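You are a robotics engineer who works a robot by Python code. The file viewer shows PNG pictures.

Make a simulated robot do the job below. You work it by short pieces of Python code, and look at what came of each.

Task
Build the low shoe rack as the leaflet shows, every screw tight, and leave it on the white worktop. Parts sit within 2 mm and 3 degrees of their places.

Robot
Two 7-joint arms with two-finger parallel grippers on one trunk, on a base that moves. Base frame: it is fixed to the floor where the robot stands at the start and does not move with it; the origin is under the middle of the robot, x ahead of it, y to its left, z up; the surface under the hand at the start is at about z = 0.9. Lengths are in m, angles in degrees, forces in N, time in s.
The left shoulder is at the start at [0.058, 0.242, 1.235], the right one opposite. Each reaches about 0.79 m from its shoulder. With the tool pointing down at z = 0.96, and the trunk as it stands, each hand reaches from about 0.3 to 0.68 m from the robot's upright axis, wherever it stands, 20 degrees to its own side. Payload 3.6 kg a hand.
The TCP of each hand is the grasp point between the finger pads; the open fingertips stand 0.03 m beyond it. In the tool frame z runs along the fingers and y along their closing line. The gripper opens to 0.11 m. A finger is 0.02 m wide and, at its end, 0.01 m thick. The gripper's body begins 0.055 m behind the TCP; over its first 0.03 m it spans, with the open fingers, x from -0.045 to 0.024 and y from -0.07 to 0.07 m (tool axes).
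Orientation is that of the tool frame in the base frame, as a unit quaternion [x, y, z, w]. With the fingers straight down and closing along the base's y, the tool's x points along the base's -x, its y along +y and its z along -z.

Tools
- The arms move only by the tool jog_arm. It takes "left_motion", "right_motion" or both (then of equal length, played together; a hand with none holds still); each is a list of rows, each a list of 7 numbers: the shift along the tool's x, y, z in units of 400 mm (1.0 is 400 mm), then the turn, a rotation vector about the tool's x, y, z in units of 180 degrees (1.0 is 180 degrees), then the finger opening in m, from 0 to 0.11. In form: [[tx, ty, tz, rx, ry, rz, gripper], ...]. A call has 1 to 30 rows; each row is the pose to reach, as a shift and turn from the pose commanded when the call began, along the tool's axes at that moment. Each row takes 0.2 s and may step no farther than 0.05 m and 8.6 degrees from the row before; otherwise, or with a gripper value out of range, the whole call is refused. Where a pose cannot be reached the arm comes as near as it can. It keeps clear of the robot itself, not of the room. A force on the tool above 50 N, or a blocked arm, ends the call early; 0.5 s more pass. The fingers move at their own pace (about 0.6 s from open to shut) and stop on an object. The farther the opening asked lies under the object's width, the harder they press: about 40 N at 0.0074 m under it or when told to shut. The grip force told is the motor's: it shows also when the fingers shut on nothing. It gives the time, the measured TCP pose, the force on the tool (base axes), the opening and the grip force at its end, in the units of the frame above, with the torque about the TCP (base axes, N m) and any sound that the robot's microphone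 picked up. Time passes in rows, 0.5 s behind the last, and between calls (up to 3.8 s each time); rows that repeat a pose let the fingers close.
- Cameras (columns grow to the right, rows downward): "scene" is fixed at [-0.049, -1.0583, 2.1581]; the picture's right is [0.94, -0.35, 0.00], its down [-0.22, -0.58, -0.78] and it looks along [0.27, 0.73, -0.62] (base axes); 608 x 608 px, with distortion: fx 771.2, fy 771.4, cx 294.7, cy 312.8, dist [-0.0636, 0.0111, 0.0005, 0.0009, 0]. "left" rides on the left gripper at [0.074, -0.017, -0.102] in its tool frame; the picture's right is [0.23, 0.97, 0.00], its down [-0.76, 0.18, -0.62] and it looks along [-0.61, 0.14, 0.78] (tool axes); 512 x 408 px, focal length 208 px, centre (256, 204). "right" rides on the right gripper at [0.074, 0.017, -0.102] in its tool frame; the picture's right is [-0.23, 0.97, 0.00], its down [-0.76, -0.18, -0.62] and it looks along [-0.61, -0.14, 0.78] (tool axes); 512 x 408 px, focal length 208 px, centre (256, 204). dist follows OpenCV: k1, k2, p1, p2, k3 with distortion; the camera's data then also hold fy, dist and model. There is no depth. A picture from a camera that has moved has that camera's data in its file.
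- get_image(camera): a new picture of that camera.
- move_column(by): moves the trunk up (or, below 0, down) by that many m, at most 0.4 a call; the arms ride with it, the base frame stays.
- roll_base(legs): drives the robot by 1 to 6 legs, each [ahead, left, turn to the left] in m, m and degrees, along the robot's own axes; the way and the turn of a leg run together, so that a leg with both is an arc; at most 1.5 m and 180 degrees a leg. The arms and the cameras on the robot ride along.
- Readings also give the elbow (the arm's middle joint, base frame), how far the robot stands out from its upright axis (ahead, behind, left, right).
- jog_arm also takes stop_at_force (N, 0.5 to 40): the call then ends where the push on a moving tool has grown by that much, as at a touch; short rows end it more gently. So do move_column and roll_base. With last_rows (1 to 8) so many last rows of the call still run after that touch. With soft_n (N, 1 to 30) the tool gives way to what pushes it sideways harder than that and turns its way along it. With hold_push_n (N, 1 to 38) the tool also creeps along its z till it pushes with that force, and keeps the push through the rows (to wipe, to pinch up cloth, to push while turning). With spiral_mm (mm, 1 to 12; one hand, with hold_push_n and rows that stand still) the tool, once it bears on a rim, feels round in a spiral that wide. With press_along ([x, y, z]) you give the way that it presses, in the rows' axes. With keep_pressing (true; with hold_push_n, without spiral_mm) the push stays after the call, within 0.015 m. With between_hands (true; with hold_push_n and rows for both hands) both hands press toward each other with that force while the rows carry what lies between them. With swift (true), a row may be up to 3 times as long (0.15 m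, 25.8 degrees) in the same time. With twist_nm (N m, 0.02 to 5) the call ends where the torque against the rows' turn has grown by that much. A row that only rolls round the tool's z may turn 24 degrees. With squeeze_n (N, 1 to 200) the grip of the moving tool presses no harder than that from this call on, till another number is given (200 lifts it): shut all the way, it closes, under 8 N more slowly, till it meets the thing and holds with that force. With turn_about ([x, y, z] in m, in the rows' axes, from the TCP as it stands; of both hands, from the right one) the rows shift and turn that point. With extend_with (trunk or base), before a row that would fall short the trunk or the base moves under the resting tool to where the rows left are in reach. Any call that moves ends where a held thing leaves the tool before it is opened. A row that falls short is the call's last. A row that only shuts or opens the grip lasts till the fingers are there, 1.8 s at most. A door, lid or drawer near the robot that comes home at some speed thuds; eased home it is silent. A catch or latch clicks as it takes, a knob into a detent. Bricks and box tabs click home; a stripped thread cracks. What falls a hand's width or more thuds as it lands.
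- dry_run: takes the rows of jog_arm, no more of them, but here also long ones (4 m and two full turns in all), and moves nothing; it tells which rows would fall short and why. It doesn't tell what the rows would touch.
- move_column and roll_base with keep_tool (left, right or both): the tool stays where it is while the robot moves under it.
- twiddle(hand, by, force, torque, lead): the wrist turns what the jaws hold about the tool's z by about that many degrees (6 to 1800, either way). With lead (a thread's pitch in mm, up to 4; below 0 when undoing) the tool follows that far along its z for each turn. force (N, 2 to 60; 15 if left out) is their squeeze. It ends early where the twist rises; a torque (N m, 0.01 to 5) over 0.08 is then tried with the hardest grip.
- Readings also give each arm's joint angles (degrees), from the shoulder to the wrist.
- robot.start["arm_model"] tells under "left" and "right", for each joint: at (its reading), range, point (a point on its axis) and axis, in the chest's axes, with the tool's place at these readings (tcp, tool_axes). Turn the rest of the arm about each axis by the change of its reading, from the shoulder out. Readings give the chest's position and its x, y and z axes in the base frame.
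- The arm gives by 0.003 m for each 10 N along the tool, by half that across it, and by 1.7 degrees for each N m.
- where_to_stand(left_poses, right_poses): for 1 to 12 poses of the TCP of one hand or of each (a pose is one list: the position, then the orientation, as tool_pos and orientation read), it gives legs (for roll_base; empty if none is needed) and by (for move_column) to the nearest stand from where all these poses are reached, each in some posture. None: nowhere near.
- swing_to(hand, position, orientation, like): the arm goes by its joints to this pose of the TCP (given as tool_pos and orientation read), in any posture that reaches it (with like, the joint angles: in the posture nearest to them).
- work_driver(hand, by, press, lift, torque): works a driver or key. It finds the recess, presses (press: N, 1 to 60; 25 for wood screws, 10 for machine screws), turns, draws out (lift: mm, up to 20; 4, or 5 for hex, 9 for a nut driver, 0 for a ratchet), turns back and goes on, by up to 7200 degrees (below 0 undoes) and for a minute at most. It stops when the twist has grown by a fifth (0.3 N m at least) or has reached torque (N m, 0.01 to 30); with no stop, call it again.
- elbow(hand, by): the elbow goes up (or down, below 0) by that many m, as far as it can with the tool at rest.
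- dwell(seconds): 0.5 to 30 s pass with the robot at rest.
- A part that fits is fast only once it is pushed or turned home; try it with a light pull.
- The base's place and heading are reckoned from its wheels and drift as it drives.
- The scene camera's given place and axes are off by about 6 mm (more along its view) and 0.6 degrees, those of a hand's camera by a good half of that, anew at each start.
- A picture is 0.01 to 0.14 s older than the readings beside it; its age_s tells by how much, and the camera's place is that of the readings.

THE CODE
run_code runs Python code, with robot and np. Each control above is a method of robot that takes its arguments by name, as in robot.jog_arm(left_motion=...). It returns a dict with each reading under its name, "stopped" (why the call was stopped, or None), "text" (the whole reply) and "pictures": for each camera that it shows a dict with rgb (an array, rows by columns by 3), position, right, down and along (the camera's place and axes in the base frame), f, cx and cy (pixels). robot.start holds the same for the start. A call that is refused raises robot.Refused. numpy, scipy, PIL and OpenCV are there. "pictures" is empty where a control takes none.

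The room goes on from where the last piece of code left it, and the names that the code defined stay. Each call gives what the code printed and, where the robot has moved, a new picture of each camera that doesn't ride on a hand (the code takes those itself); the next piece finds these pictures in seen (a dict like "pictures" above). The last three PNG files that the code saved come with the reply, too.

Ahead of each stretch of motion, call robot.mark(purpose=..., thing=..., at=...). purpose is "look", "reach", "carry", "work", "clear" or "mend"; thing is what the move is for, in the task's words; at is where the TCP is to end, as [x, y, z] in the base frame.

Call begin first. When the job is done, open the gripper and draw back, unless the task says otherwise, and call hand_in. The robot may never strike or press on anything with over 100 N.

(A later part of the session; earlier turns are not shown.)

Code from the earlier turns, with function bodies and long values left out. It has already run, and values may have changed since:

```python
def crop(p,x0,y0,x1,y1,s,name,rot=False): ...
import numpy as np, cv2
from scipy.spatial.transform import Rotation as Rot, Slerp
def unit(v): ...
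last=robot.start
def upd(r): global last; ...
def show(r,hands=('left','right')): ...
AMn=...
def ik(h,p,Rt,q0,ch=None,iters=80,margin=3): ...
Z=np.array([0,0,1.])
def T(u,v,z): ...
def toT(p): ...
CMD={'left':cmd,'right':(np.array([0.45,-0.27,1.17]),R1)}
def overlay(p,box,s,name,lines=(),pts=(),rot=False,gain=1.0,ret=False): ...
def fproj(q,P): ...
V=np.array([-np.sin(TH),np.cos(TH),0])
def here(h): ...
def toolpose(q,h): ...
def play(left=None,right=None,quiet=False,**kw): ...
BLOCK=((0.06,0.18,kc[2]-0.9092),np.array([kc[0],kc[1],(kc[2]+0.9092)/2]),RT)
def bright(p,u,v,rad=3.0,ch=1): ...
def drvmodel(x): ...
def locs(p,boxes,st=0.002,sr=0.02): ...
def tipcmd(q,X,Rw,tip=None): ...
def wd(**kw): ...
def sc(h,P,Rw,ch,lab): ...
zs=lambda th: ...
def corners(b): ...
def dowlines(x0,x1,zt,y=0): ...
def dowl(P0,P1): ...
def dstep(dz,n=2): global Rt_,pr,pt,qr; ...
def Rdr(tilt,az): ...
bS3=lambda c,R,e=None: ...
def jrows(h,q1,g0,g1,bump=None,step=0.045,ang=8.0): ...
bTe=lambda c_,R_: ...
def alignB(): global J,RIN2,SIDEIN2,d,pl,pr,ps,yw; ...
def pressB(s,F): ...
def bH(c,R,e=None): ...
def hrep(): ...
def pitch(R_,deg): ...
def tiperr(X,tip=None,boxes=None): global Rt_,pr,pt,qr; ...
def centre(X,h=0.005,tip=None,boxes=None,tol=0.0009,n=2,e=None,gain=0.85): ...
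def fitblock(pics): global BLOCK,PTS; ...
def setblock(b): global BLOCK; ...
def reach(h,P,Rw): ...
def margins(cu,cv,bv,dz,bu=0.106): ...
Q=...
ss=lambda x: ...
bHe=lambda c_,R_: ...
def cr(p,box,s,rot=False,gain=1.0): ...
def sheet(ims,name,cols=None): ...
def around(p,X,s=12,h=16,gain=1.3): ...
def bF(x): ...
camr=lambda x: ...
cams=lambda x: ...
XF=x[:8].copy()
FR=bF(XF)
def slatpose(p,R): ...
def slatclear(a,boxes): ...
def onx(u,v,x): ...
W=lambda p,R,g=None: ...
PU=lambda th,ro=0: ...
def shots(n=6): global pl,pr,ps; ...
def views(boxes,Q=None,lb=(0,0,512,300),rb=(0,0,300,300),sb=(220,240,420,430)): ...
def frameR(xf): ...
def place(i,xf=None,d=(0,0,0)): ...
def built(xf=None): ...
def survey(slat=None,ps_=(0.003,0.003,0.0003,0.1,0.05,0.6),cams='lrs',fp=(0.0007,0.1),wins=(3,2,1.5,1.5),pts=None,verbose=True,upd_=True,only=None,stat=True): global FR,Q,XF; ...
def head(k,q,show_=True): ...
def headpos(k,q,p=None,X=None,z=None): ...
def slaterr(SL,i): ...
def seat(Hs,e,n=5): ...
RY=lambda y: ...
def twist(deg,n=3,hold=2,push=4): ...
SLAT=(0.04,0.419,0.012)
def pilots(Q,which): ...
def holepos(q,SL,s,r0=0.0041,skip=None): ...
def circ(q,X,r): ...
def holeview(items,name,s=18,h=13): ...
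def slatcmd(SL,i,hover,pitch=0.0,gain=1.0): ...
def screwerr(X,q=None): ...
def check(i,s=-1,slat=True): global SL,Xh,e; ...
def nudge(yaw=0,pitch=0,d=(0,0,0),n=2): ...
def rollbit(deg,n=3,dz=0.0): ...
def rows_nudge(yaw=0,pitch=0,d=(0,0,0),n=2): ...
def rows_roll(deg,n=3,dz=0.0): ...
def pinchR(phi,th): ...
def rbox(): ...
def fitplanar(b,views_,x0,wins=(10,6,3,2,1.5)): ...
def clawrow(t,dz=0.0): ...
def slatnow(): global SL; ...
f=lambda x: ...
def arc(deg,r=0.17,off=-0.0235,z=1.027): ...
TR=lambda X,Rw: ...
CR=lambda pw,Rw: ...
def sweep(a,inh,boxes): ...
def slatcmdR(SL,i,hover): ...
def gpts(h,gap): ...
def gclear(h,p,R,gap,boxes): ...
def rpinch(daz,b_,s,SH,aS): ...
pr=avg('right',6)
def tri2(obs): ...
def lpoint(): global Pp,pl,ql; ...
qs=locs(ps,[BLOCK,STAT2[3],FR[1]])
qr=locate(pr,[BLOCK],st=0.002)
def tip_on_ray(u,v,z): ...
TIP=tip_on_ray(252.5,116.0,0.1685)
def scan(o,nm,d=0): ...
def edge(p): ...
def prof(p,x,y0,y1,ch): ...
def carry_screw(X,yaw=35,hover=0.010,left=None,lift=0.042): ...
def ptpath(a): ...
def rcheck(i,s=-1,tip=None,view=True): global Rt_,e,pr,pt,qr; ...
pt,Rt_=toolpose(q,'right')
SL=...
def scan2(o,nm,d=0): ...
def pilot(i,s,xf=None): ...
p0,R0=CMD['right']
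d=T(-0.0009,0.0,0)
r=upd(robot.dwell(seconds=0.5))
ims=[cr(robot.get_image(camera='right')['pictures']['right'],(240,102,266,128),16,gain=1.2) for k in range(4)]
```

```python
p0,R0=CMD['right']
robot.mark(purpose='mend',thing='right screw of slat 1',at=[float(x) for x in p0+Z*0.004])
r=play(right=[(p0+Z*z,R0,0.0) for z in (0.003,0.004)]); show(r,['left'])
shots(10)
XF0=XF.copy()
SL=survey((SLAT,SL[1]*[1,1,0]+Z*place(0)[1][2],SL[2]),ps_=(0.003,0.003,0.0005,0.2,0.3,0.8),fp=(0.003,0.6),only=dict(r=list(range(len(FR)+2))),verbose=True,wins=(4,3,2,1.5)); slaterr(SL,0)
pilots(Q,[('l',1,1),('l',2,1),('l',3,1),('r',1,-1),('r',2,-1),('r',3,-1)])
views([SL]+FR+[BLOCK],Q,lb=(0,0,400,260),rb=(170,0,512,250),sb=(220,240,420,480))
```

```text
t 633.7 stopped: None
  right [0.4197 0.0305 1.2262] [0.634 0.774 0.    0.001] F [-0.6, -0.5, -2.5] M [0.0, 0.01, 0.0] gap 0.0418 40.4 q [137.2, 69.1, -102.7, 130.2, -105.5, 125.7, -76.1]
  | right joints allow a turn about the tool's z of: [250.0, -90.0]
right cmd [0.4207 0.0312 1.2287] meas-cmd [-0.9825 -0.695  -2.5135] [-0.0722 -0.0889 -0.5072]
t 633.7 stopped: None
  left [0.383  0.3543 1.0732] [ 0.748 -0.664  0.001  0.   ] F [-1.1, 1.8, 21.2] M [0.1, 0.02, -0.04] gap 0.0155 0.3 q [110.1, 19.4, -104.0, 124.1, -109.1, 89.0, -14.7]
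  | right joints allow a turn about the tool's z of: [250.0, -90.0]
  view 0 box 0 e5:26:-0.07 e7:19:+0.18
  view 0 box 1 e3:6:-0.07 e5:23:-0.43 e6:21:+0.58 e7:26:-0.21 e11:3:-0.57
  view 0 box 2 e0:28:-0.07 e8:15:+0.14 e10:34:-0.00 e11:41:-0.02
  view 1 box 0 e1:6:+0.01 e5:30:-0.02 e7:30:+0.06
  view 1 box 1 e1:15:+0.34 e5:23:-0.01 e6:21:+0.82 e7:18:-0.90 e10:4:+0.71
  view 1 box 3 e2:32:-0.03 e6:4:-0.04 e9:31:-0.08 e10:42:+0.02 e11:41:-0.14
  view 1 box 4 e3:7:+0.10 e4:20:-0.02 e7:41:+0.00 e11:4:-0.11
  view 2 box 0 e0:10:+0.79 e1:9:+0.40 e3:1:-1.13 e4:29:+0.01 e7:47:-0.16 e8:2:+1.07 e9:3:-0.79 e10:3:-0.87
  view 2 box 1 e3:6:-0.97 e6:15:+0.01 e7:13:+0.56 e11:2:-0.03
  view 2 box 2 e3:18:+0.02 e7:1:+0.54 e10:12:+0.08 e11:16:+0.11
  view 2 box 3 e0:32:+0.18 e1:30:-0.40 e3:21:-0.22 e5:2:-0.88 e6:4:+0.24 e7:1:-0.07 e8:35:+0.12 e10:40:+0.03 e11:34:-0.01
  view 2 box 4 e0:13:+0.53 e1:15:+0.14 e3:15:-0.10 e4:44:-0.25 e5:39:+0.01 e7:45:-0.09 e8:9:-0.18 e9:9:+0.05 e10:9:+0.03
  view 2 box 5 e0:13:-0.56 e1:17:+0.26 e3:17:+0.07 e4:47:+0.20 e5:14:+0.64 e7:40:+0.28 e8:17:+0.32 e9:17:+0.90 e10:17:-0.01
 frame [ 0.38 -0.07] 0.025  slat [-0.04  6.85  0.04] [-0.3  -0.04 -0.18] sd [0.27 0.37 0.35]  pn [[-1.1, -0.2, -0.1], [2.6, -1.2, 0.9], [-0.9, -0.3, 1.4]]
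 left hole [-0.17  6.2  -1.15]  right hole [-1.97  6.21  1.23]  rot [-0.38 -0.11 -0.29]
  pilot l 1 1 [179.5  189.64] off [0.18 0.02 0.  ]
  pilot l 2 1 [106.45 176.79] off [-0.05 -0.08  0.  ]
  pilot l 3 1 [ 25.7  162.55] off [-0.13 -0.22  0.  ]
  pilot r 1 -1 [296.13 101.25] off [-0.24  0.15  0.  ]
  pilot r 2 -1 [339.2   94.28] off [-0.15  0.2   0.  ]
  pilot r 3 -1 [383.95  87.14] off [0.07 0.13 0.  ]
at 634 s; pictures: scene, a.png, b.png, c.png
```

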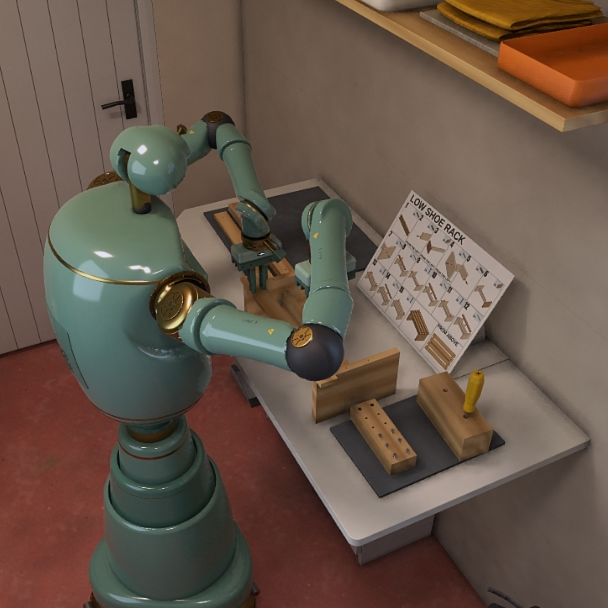

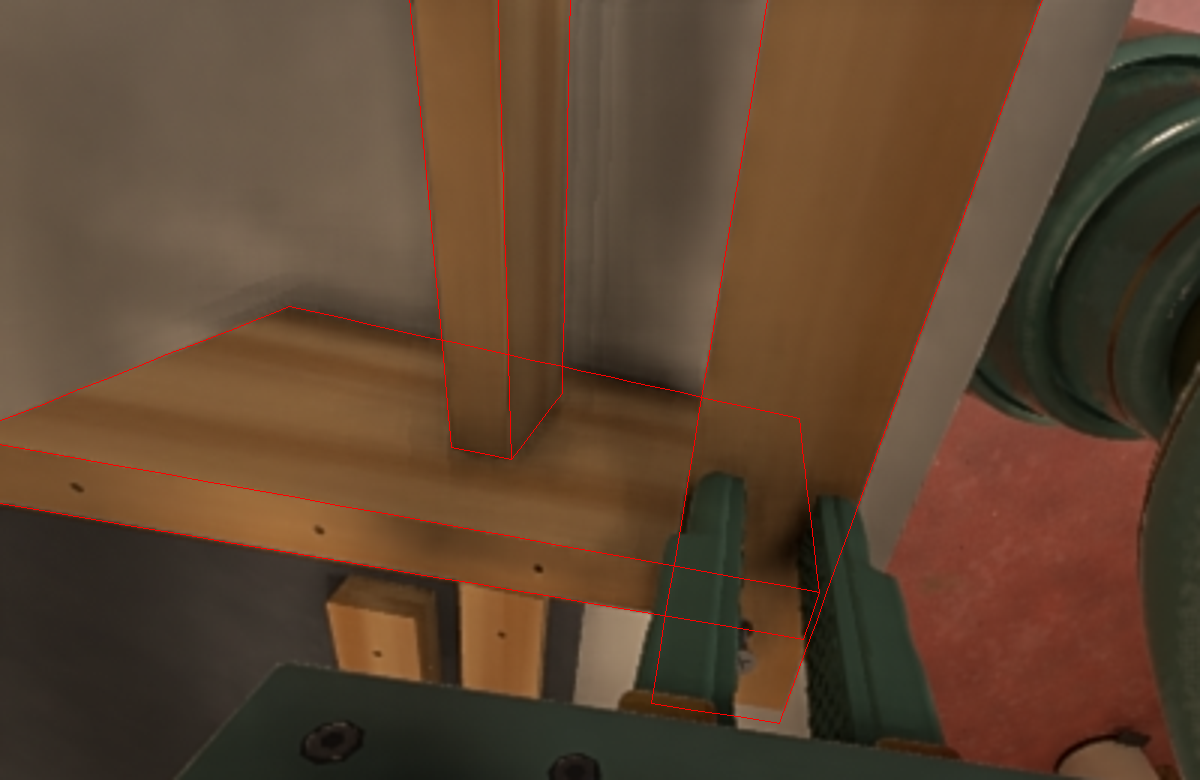

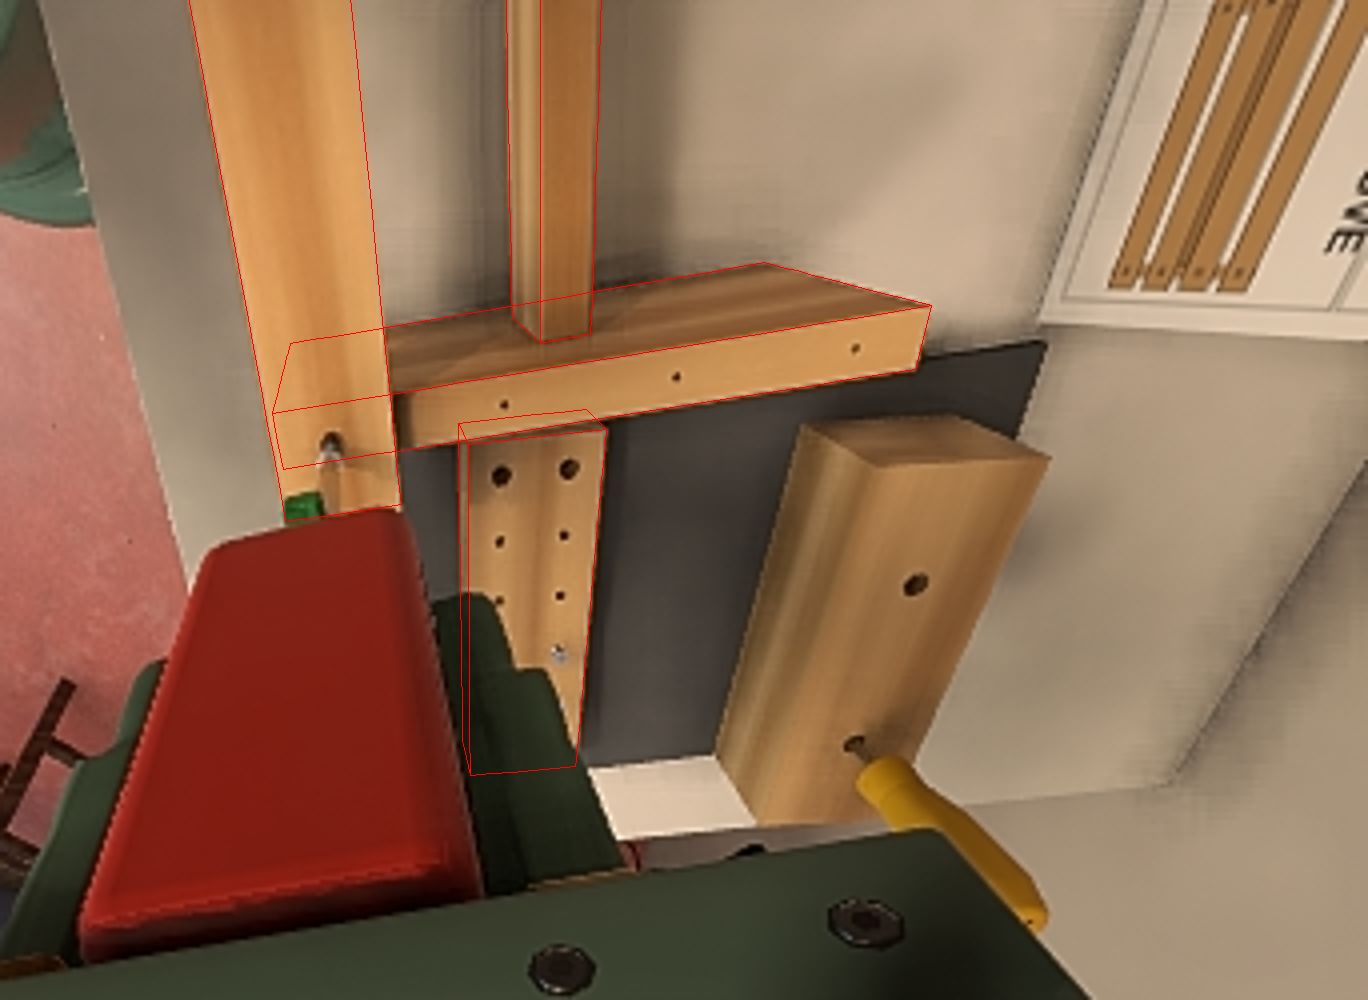

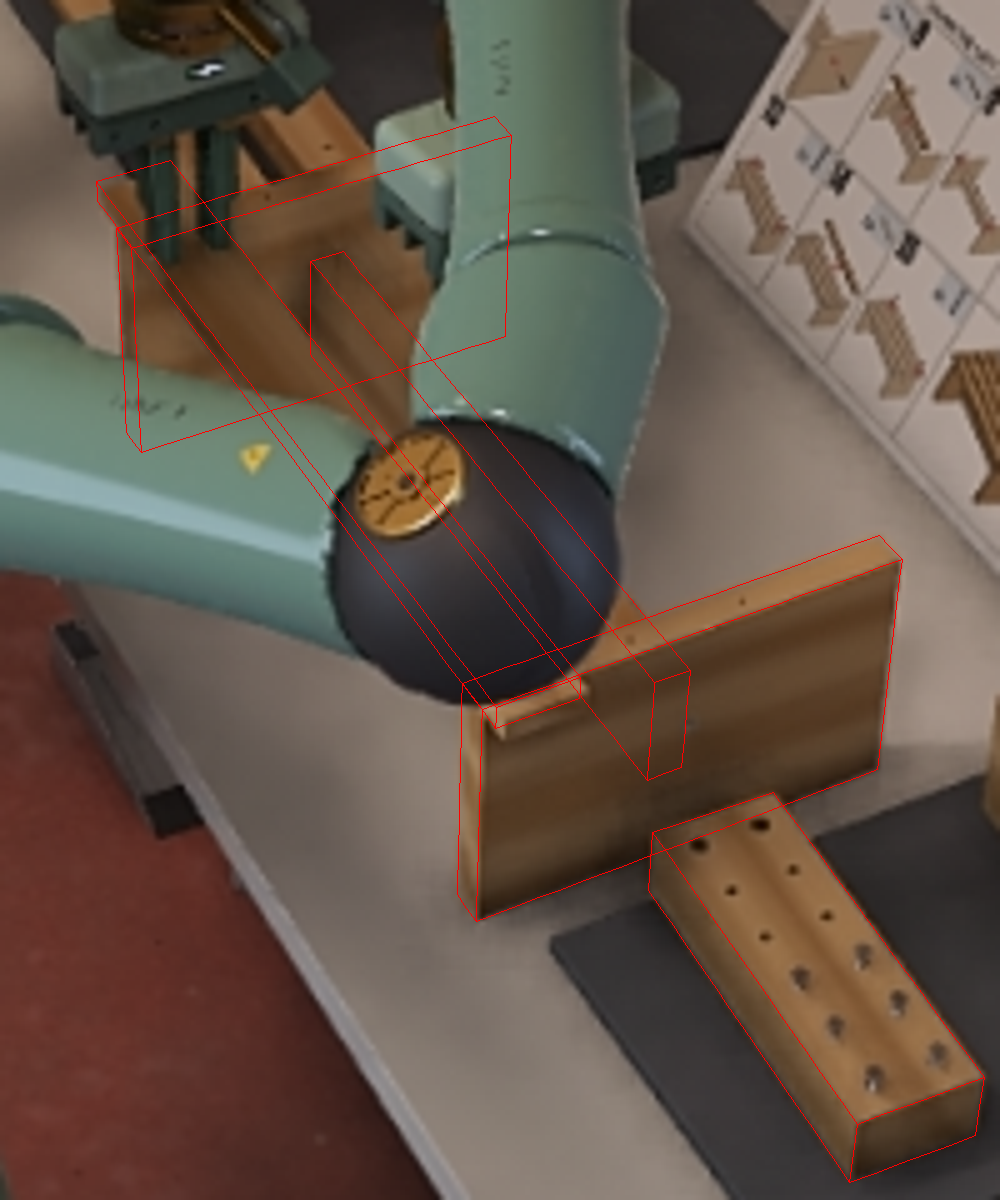

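```python
SL=(SLAT,SL[1]-SL[2].apply([0,0.0069,0]),SL[2]); SL=(SLAT,SL[1]*[1,1,0]+Z*place(0)[1][2],Rot.from_rotvec([0,0,SL[2].as_rotvec()[2]]))
SL=survey(SL,ps_=(0.002,0.0007,0.0003,0.05,0.1,0.5),only=dict(r=list(range(len(FR)+2))),verbose=False,wins=(2,1.5,1.5)); slaterr(SL,0)
Xr=holepos(Q[1],SL,-1,skip=-V); print('hole-pilot',toT(Xr-pilot(0,-1))*1000)
Xl=SL[1]+SL[2].apply([0,0.1805,0.006])
ims=[]
for q in (qs,Q[2]):
    u,v=fproj(q,np.array([Xl]))[0].astype(int); print(u,v,q['position'])
    ims.append(overlay(q,(u-18,v-18,u+18,v+18),20,None,lines=[circ(q,Xl,0.0041),circ(q,Xl+Z*0.018,0.004)],ret=True,gain=1.6))
sheet(ims,'a.png')
e=rcheck(0,view=False); holeview([(qr,Xr,[pilot(0,-1)+Z*0.012,pt+Rt_.apply(TIP)])],'b.png',s=24,h=16)
```

```text
frame [-0.05  0.03] 0.003  slat [-0.22 -0.04 -0.14] [-0.01 -0.    0.03] sd [0.25 0.34 0.25]  pn [[-1.4, -0.4, 0.1], [2.5, -1.1, 0.9], [-0.9, -0.3, 1.5]]
 left hole [-0.46 -0.77 -0.17]  right hole [-2.09 -0.76 -0.1 ]  rot [-0.01 -0.   -0.26]
  hole -1 px [252.83 111.12] r 3.75 n 22 off model [-0.66  0.26  0.  ]
hole-pilot [-2.7517 -0.4995 11.8955]
252 281 [-0.0509 -1.0652  2.1624]
252 281 [-0.0509 -1.0651  2.1625]
  pose fix [ 2.7493 -0.8685  0.9471] [-0.0159 -0.0344  0.0146]
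 point-hole [ -1.3   -1.67 -10.72]  point-pilot [-3.39 -2.43  1.17]  bit-hole [-1.13 -0.95 17.48] lean [ 0.05 -0.  ]
at 634 s; pictures: a.png, b.png
```

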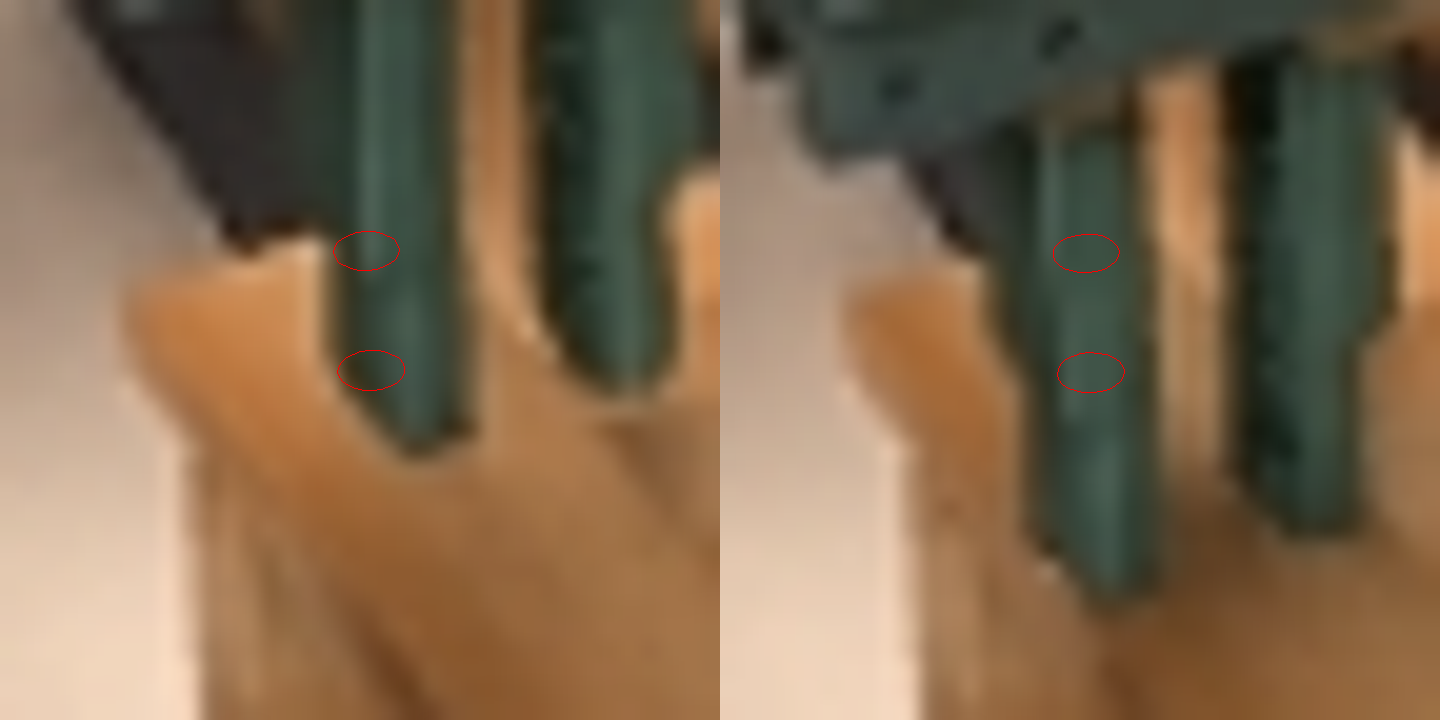

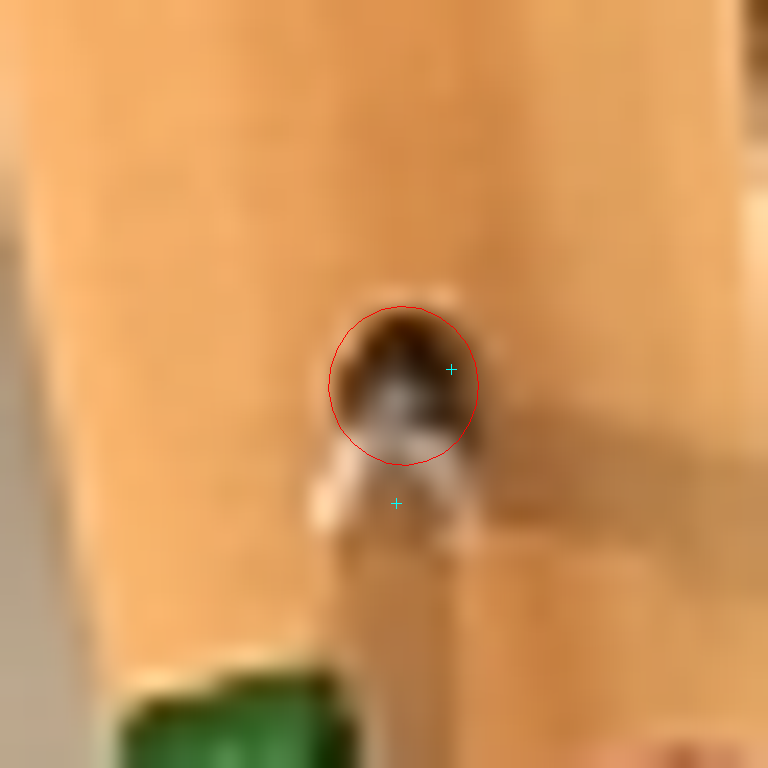

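```python
pl_,Rl_=here('left'); CMD['left']=(CMD['left'][0],CMD['left'][1])
pc,Rc=CMD['left']; pLup=np.r_[pc[:2],pl_[2]+0.004]
robot.mark(purpose='mend',thing='line slat 1 up with its pilot',at=[float(x) for x in pLup])
play(left=[(pc+(pLup-pc)*t,Rc,0.016) for t in (0.5,0.85,1)])
p0,R0=CMD['right']
d=T(0.005,0.0003,0)
play(right=[(p0+d*t,R0,0.0) for t in (0,0,0.2,0.4,0.6,0.8,1,1,1)],hold_push_n=3.5)
def rsurvey(i,s=-1,hole=True):
    global SL,Xr,pt,Rt_,qr
    shots(8)
    SL=survey((SLAT,SL[1]*[1,1,0]+Z*place(i)[1][2],Rot.from_rotvec([0,0,SL[2].as_rotvec()[2]])),ps_=(0.002,0.0007,0.0003,0.05,0.1,0.5),only=dict(r=list(range(len(FR)+2))),verbose=False,wins=(3,2,1.5,1.5)); slaterr(SL,i)
    qr=Q[1]; pt,Rt_=toolpose(qr,'right'); Pt=pt+Rt_.apply(TIP); X=SL[1]+SL[2].apply([0,s*0.1805,0.006]); Xp=pilot(i,s)
    if hole: Xr=holepos(qr,SL,s,skip=-unit(Rt_.apply([1,0,0])*[1,1,0]))
    print(' bit-hole',np.round(toT(Pt-X)*1000,2),' bit-pilot',np.round(toT(Pt-Xp)*1000,2),'lean',np.round(toT(Rt_.apply([0,0,1]))[:2]*57.3,2))
    holeview([(qr,X,[Xp+Z*0.012,Pt])],'a.png',s=22,h=16); return Pt-Xp
e=rsurvey(0)
```

```text
t 634.6 stopped: None
  left [0.3828 0.3561 1.0763] [ 0.748 -0.664  0.     0.003] F [-0.5, 0.9, -0.3] M [0.02, -0.01, -0.02] gap 0.0154 0.1 q [110.6, 19.9, -103.5, 124.5, -108.4, 89.3, -14.9]
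  | left joints allow a turn about the tool's z of: [160.0, -220.0]
left cmd [0.385  0.3539 1.0768] meas-cmd [-2.2267  2.1529 -0.5155] [-0.0579  0.208   0.0088]
  CMD re-estimated
t 636.8 stopped: None
  right [0.4254 0.032  1.2268] [0.633 0.774 0.    0.   ] F [-1.6, 0.1, -2.3] M [0.01, 0.07, 0.02] gap 0.0418 40.4 q [136.8, 68.4, -102.9, 129.1, -105.8, 125.5, -76.5]
  | right joints allow a turn about the tool's z of: [250.0, -90.0]
right cmd [0.4265 0.0316 1.2279] meas-cmd [-1.138   0.4144 -1.1144] [ 0.      0.     -0.4186]
 frame [ 0.04 -0.03] 0.01  slat [ 0.99  0.28 -0.07] [-0.01 -0.    0.32] sd [0.24 0.35 0.25]  pn [[-0.1, -1.3, 0.0], [1.0, -0.4, 0.5], [-0.7, -0.2, 1.4]]
 left hole [-0.47 -0.44 -0.1 ]  right hole [-0.18 -0.44 -0.05]  rot [-0.01 -0.    0.05]
  hole -1 px [249.51 111.68] r 3.45 n 23 off model [-0.96  0.43  0.  ]
 bit-hole [ 3.   -0.89 16.86]  bit-pilot [ 2.81 -1.33 28.81] lean [-0.1   0.01]
at 637 s; pictures: scene, a.png
```

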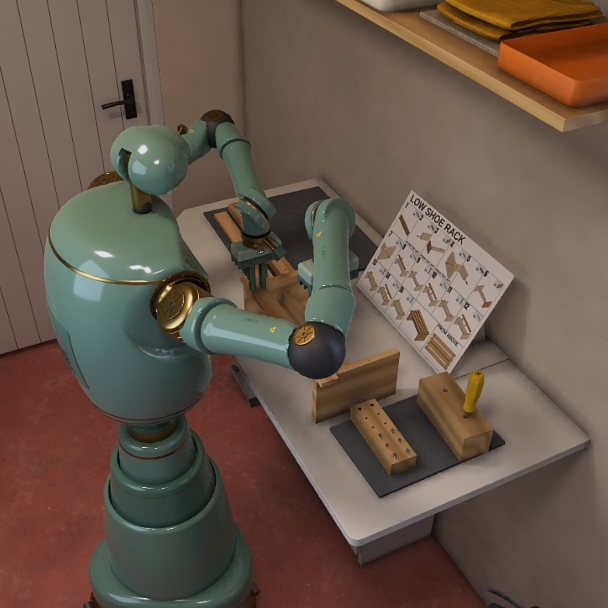

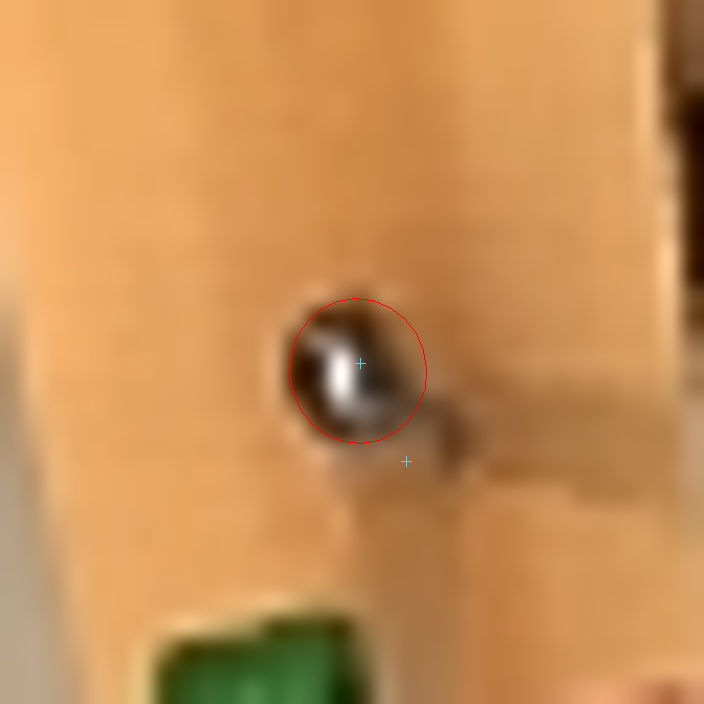

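```python
p0,R0=CMD['right']
d=T(0.0014,0.0002,0)
play(right=[(p0+d*t,R0,0.0) for t in (0.3,0.6,1,1,1,1,1)],hold_push_n=5.5)
e=rsurvey(0)
```

```text
CMD re-estimated
t 638.4 stopped: None
  right [0.4278 0.0321 1.2256] [ 0.633  0.774 -0.001  0.   ] F [-1.8, 0.7, 0.6] M [0.07, 0.16, 0.0] gap 0.0418 40.4 q [136.4, 68.3, -103.0, 129.0, -105.9, 125.2, -76.4]
  | right joints allow a turn about the tool's z of: [250.0, -90.0]
right cmd [0.4277 0.0317 1.2251] meas-cmd [0.0969 0.4001 0.4695] [-0.089   0.0722 -0.4186]
 frame [-0.12 -0.01] -0.002  slat [ 0.5   0.1  -0.08] [-0.01 -0.    0.16] sd [0.24 0.35 0.25]  pn [[-0.2, -1.4, 0.1], [2.1, -0.7, 1.6], [-0.8, -0.2, 1.5]]
 left hole [-0.37 -0.32 -0.11]  right hole [ 0.95 -0.32 -0.05]  rot [-0.01 -0.    0.21]
  hole -1 px [250.7  112.41] r 4.21 n 23 off model [ 0.1 -0.2  0. ]
 bit-hole [ 2.6  -0.76 15.47]  bit-pilot [ 3.55 -1.08 27.42] lean [-0.21  0.05]
at 638 s; pictures: scene, a.png
```

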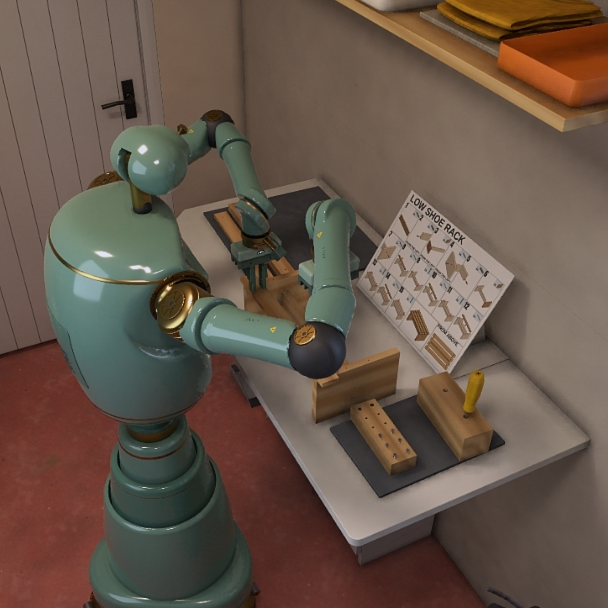

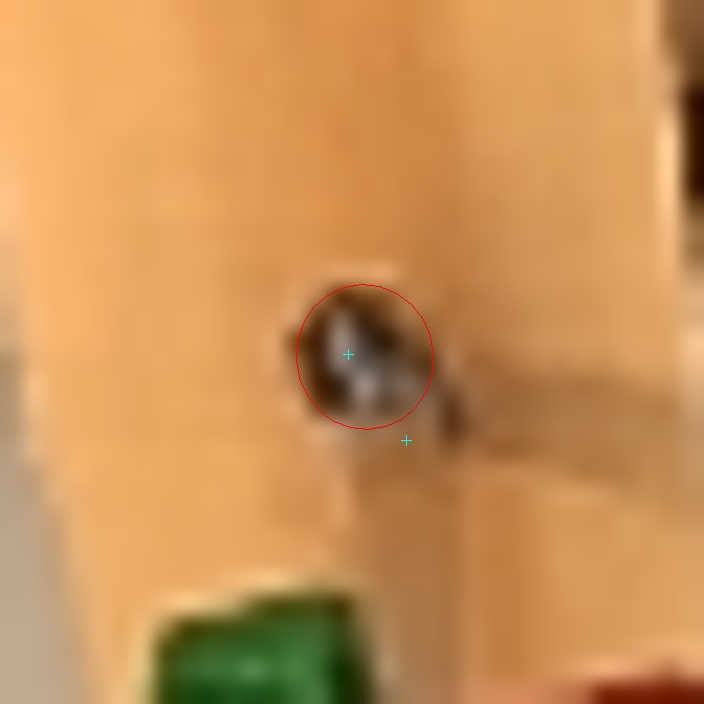

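```python
p0,R0=CMD['right']
d=T(-0.0036,0.001,0)
play(right=[(p0+d*t,R0,0.0) for t in (0.3,0.6,0.85,1,1,1)],hold_push_n=5.5)
pc,Rc=CMD['left']
robot.mark(purpose='work',thing='hold slat 1 down',at=[float(x) for x in pc-Z*0.004])
play(left=[(pc,Rc,0.016)]*7,hold_push_n=22,keep_pressing=True)
e=rsurvey(0)
```

```text
CMD re-estimated
t 639.8 stopped: None
  right [0.4234 0.0319 1.2246] [0.633 0.774 0.001 0.002] F [0.8, 0.6, 3.8] M [-0.02, -0.09, 0.02] gap 0.0418 39.4 q [136.4, 68.7, -102.6, 130.1, -105.8, 124.9, -75.6]
  | right joints allow a turn about the tool's z of: [250.0, -90.0]
right cmd [0.4238 0.0317 1.2232] meas-cmd [-0.3954  0.1642  1.3853] [-0.0555 -0.2502 -0.4186]
  CMD re-estimated
t 641.4 stopped: None
  left [0.3827 0.3553 1.0727] [ 0.749 -0.663  0.     0.001] F [2.0, 2.2, 18.7] M [0.16, 0.07, -0.02] gap 0.0154 0.0 q [110.1, 19.6, -104.1, 124.3, -109.1, 89.0, -14.6]
  | left joints allow a turn about the tool's z of: [160.0, -220.0]
left cmd [0.3832 0.3547 1.0666] meas-cmd [-0.5234  0.6396  6.1313] [0.1135 0.0562 0.1707]
 frame [-0.01 -0.16] -0.007  slat [-0.32 -0.03 -0.13] [-0.02 -0.   -0.13] sd [0.25 0.36 0.25]  pn [[-0.4, -0.3, 0.7], [1.0, -1.0, 1.5], [-0.8, -0.3, 1.5]]
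 left hole [-0.29 -0.21 -0.19]  right hole [ 0.23 -0.21 -0.07]  rot [-0.02 -0.    0.08]
  hole -1 px [252.98 112.69] r 3.96 n 23 off model [ 0.06 -0.2   0.  ]
 bit-hole [-0.5  -0.28 14.19]  bit-pilot [-0.26 -0.49 26.12] lean [ 0.18 -0.  ]
at 641 s; pictures: scene, a.png
```

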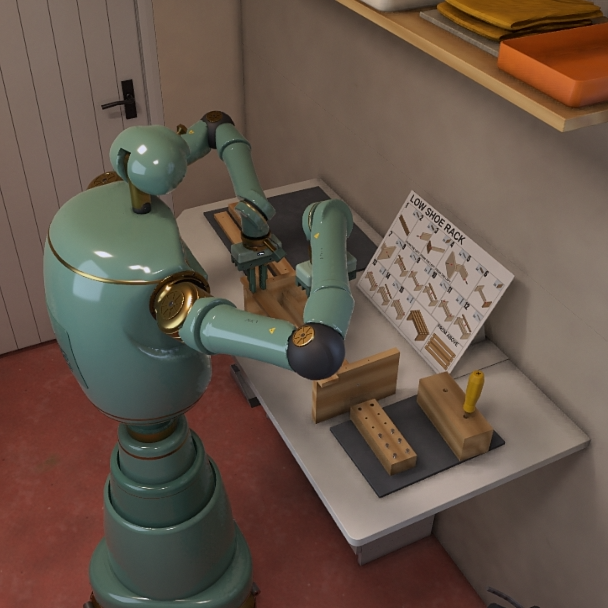

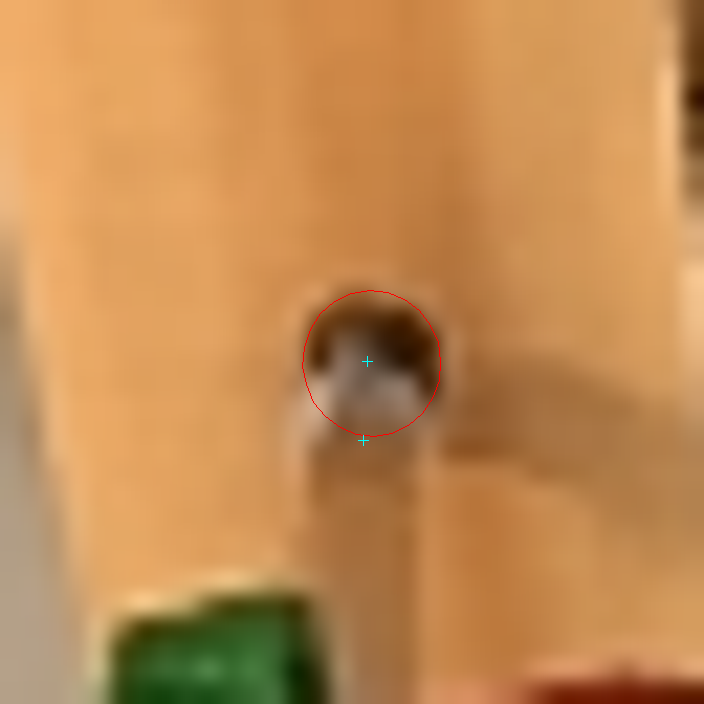

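```python
p0,R0=CMD['right']
robot.mark(purpose='work',thing='drive right screw of slat 1',at=[float(x) for x in p0-Z*0.016])
r=play(right=[(p0+T(0.0002,0.0003,0),R0,0.0)]*8,hold_push_n=22); show(r,['left'])
e=rcheck(0)
```

```text
CMD re-estimated
t 643.2 stopped: None
  right [0.4222 0.0341 1.2201] [ 0.631  0.776 -0.001  0.003] F [-0.7, -0.7, 19.6] M [-0.28, 0.07, 0.22] gap 0.0418 39.9 q [135.7, 68.7, -102.7, 130.6, -106.2, 124.4, -75.3]
  | right joints allow a turn about the tool's z of: [250.0, -100.0]
right cmd [0.4224 0.0333 1.214 ] meas-cmd [-0.2178  0.7564  6.1191] [-0.3056 -0.1947 -0.0961]
t 643.2 stopped: None
  left [0.3827 0.3553 1.0727] [ 0.749 -0.663  0.001  0.   ] F [1.9, 1.4, 21.4] M [0.18, 0.07, 0.01] gap 0.0154 0.1 q [110.1, 19.5, -104.1, 124.1, -109.1, 88.9, -14.7]
  | right joints allow a turn about the tool's z of: [250.0, -100.0]
  pose fix [1.3273 1.2827 1.8985] [-0.0042 -0.0397  0.0604]
 point-hole [ -0.63  -1.26 -18.95]  point-pilot [-0.39 -1.47 -7.02]  bit-hole [-0.53 -0.36  9.25] lean [ 0.2  -0.35]
at 644 s; pictures: scene, a.png
```

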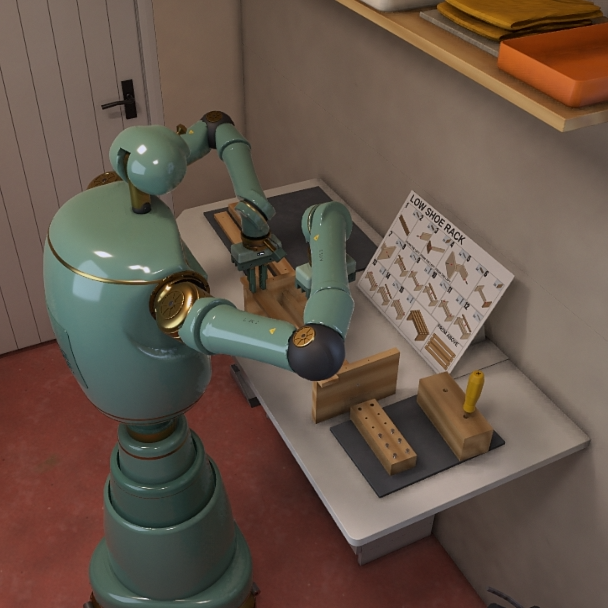

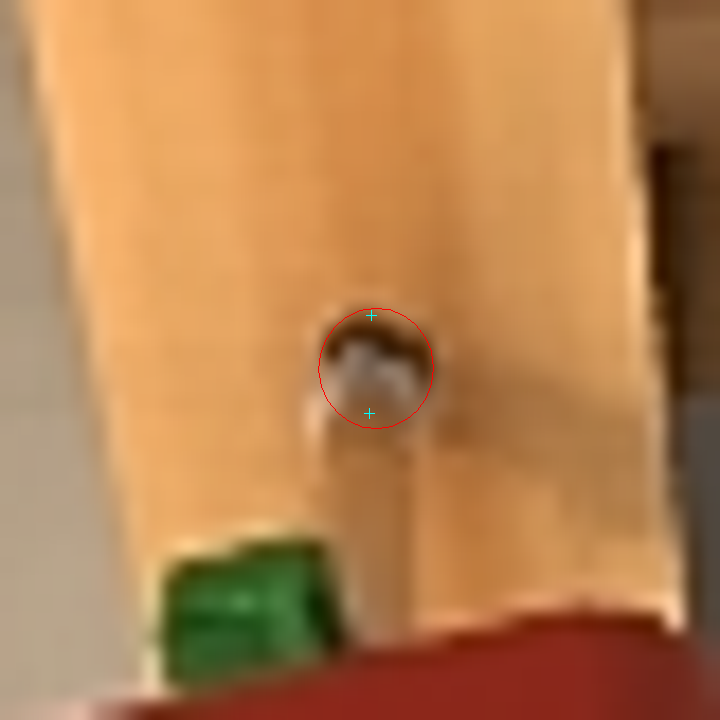

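```python
r=upd(robot.dwell(seconds=0.5)); show(r)
e=rcheck(0)
```

```text
t 646.4 stopped: None
  left [0.3827 0.3552 1.0727] [ 0.749 -0.663  0.     0.001] F [1.1, 1.5, 21.6] M [0.17, 0.04, -0.01] gap 0.0154 0.1 q [110.1, 19.5, -104.1, 124.2, -109.1, 89.0, -14.7]
  right [0.4219 0.0329 1.2182] [ 0.63   0.777 -0.001  0.004] F [0.0, -1.4, 10.2] M [-0.22, 0.07, 0.23] gap 0.0418 39.8 q [135.4, 68.9, -102.8, 130.9, -106.2, 124.0, -75.1]
  pose fix [0.7571 0.1264 1.5799] [-0.0269 -0.0278  0.0453]
 point-hole [ -0.64  -0.9  -20.23]  point-pilot [-0.4  -1.11 -8.3 ]  bit-hole [-0.52 -0.07  7.97] lean [ 0.16 -0.23]
at 647 s; pictures: scene, a.png
```

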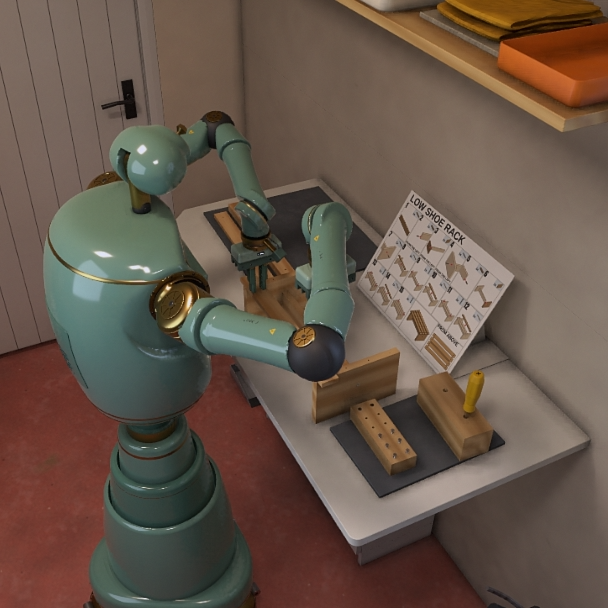

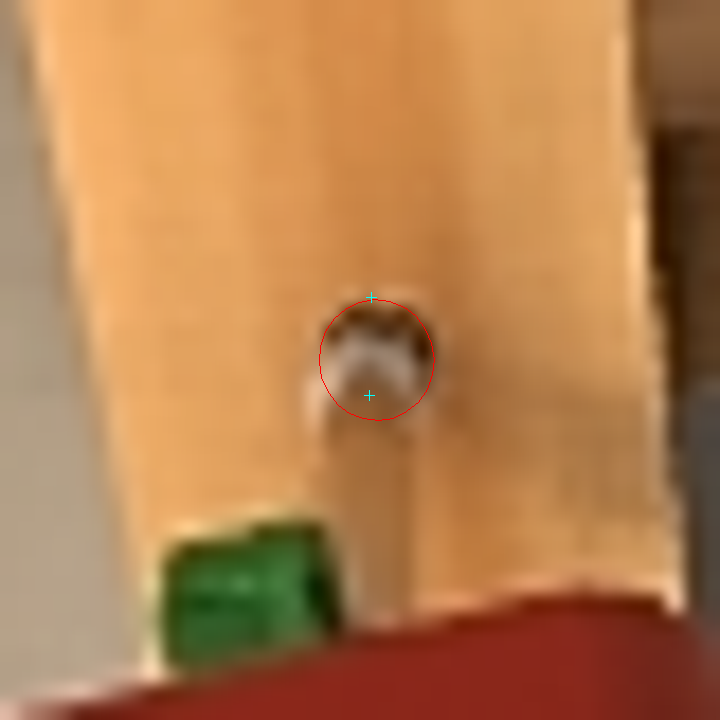

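```python
p0,R0=CMD['right']
robot.mark(purpose='work',thing='tighten right screw of slat 1',at=[float(x) for x in p0-Z*0.004])
play(right=[(p0+Z*z,R0,0.0) for z in (0.005,0.009,0.0115)],quiet=True)
e=rcheck(0,view=False)
if np.hypot(*(pt+Rt_.apply(TIP)-pilot(0,-1))[:2])<0.0018:
    r=wd(by=7200,press=25,lift=4)
    e=rcheck(0)
```

```text
pose fix [1.3275 0.1878 1.0677] [-0.0034 -0.0363  0.0601]
 point-hole [ -0.75   0.06 -13.97]  point-pilot [-0.52 -0.15 -2.04]  bit-hole [-0.56  0.77 14.23] lean [0.01 0.03]
t 675.2 stopped: the driver has come to a stand: the screw is home, or wants a harder push
  left [0.3826 0.3555 1.0721] [ 0.749 -0.663  0.     0.001] F [-0.5, 1.9, 21.4] M [0.13, 0.04, 0.01] gap 0.0153 0.0 q [110.1, 19.6, -104.0, 124.4, -109.1, 89.0, -14.5]
  right [0.4225 0.0307 1.2125] [0.62  0.785 0.004 0.   ] F [0.1, 0.0, -3.2] M [0.03, -0.01, -0.02] gap 0.0418 39.6 q [133.8, 70.1, -101.7, 131.5, -106.7, 123.5, -76.6]
  | turned: 0.0
  | stopped: the driver has come to a stand: the screw is home, or wants a harder push
  pose fix [ 0.9633 -0.8064  1.3194] [-0.0146 -0.0425  0.0213]
 point-hole [  0.18  -0.78 -25.54]  point-pilot [  0.41  -0.99 -13.62]  bit-hole [ 0.16 -0.24  2.66] lean [0.39 0.39]
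at 675 s; pictures: scene, a.png
```

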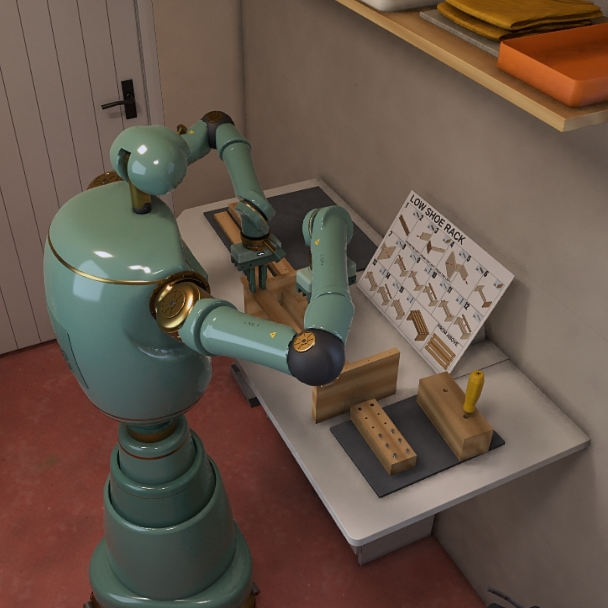

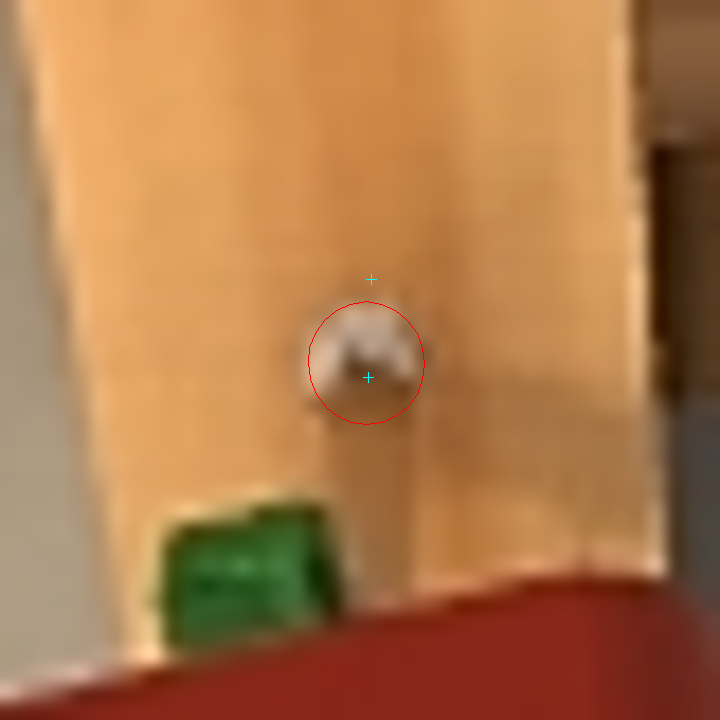

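```python
USED=['b2']
q0=np.array(last['right_joint angles'])
for i in range(4):
    for yaw in (20,50,80,110):
        out=[]
        for h in (0.05,-0.003):
            Rw=RY(yaw); p_,R_=W(pilot(i,1)+Z*(0.012+h)-Rw.apply(TIP),Rw)[:2]
            q,e_=ik('right',p_,R_,q0,iters=200); out.append((np.round(q).tolist(),round(e_*1000,1)))
        print(i,yaw,out)
print(AMn['right']['rg'].T, last['chest position'],last['chest axes'],last['trunk travel left (down, up)'],last['stands out'])
```

```text
0 20 [([127.0, 0.0, -86.0, 93.0, -95.0, 112.0, 38.0], np.float64(0.2)), ([120.0, 1.0, -88.0, 98.0, -100.0, 108.0, 44.0], np.float64(0.0))]
0 50 [([127.0, 0.0, -87.0, 93.0, -93.0, 111.0, 8.0], np.float64(0.0)), ([121.0, 0.0, -89.0, 98.0, -98.0, 106.0, 14.0], np.float64(0.1))]
0 80 [([128.0, 0.0, -88.0, 93.0, -92.0, 110.0, -22.0], np.float64(0.0)), ([122.0, 0.0, -90.0, 98.0, -96.0, 105.0, -15.0], np.float64(0.1))]
0 110 [([129.0, 0.0, -89.0, 93.0, -91.0, 109.0, -52.0], np.float64(0.0)), ([123.0, 0.0, -91.0, 98.0, -95.0, 103.0, -45.0], np.float64(0.0))]
1 20 [([125.0, -1.0, -90.0, 82.0, -98.0, 115.0, 26.0], np.float64(0.0)), ([118.0, 0.0, -91.0, 88.0, -102.0, 110.0, 33.0], np.float64(0.1))]
1 50 [([126.0, -1.0, -91.0, 82.0, -97.0, 114.0, -4.0], np.float64(0.0)), ([120.0, 0.0, -92.0, 88.0, -100.0, 108.0, 3.0], np.float64(0.0))]
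1 80 [([127.0, -1.0, -92.0, 82.0, -95.0, 112.0, -33.0], np.float64(0.1)), ([121.0, -0.0, -93.0, 88.0, -98.0, 107.0, -27.0], np.float64(0.0))]
1 110 [([128.0, -1.0, -93.0, 82.0, -94.0, 112.0, -63.0], np.float64(0.0)), ([122.0, -0.0, -94.0, 88.0, -97.0, 105.0, -56.0], np.float64(0.0))]
2 20 [([124.0, -4.0, -94.0, 68.0, -101.0, 118.0, 13.0], np.float64(0.1)), ([117.0, -2.0, -94.0, 74.0, -104.0, 112.0, 20.0], np.float64(0.0))]
2 50 [([125.0, -4.0, -95.0, 68.0, -99.0, 116.0, -16.0], np.float64(0.1)), ([118.0, -2.0, -95.0, 74.0, -102.0, 110.0, -9.0], np.float64(0.0))]
2 80 [([126.0, -4.0, -96.0, 68.0, -97.0, 115.0, -46.0], np.float64(0.2)), ([120.0, -3.0, -97.0, 75.0, -99.0, 109.0, -39.0], np.float64(0.1))]
2 110 [([126.0, -4.0, -97.0, 69.0, -96.0, 114.0, -76.0], np.float64(0.1)), ([120.0, -3.0, -98.0, 75.0, -98.0, 108.0, -69.0], np.float64(0.0))]
3 20 [([122.0, -10.0, -99.0, 48.0, -103.0, 121.0, -2.0], np.float64(0.0)), ([116.0, -7.0, -97.0, 57.0, -105.0, 115.0, 6.0], np.float64(0.2))]
3 50 [([123.0, -11.0, -100.0, 48.0, -100.0, 120.0, -32.0], np.float64(0.1)), ([117.0, -8.0, -99.0, 57.0, -102.0, 113.0, -23.0], np.float64(0.0))]
3 80 [([124.0, -11.0, -101.0, 49.0, -99.0, 119.0, -62.0], np.float64(0.0)), ([118.0, -8.0, -100.0, 57.0, -100.0, 112.0, -53.0], np.float64(0.1))]
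3 110 [([124.0, -11.0, -102.0, 49.0, -97.0, 119.0, -91.0], np.float64(0.0)), ([119.0, -8.0, -101.0, 57.0, -98.0, 111.0, -83.0], np.float64(0.0))]
[[ -66.  -23. -147.    2. -164. -164. -172.]
 [ 170.  147.  147.  144.  164.  164.  172.]] [0.1058, 0.2791, 1.2631] [[0.9879, 0.1284, -0.0871], [-0.1289, 0.9917, 0.0002], [0.0864, 0.011, 0.9962]] [-0.377, 0.387] [0.409, 0.287, 0.385, 0.592]
at 675 s; pictures: none, as the robot has not moved
```

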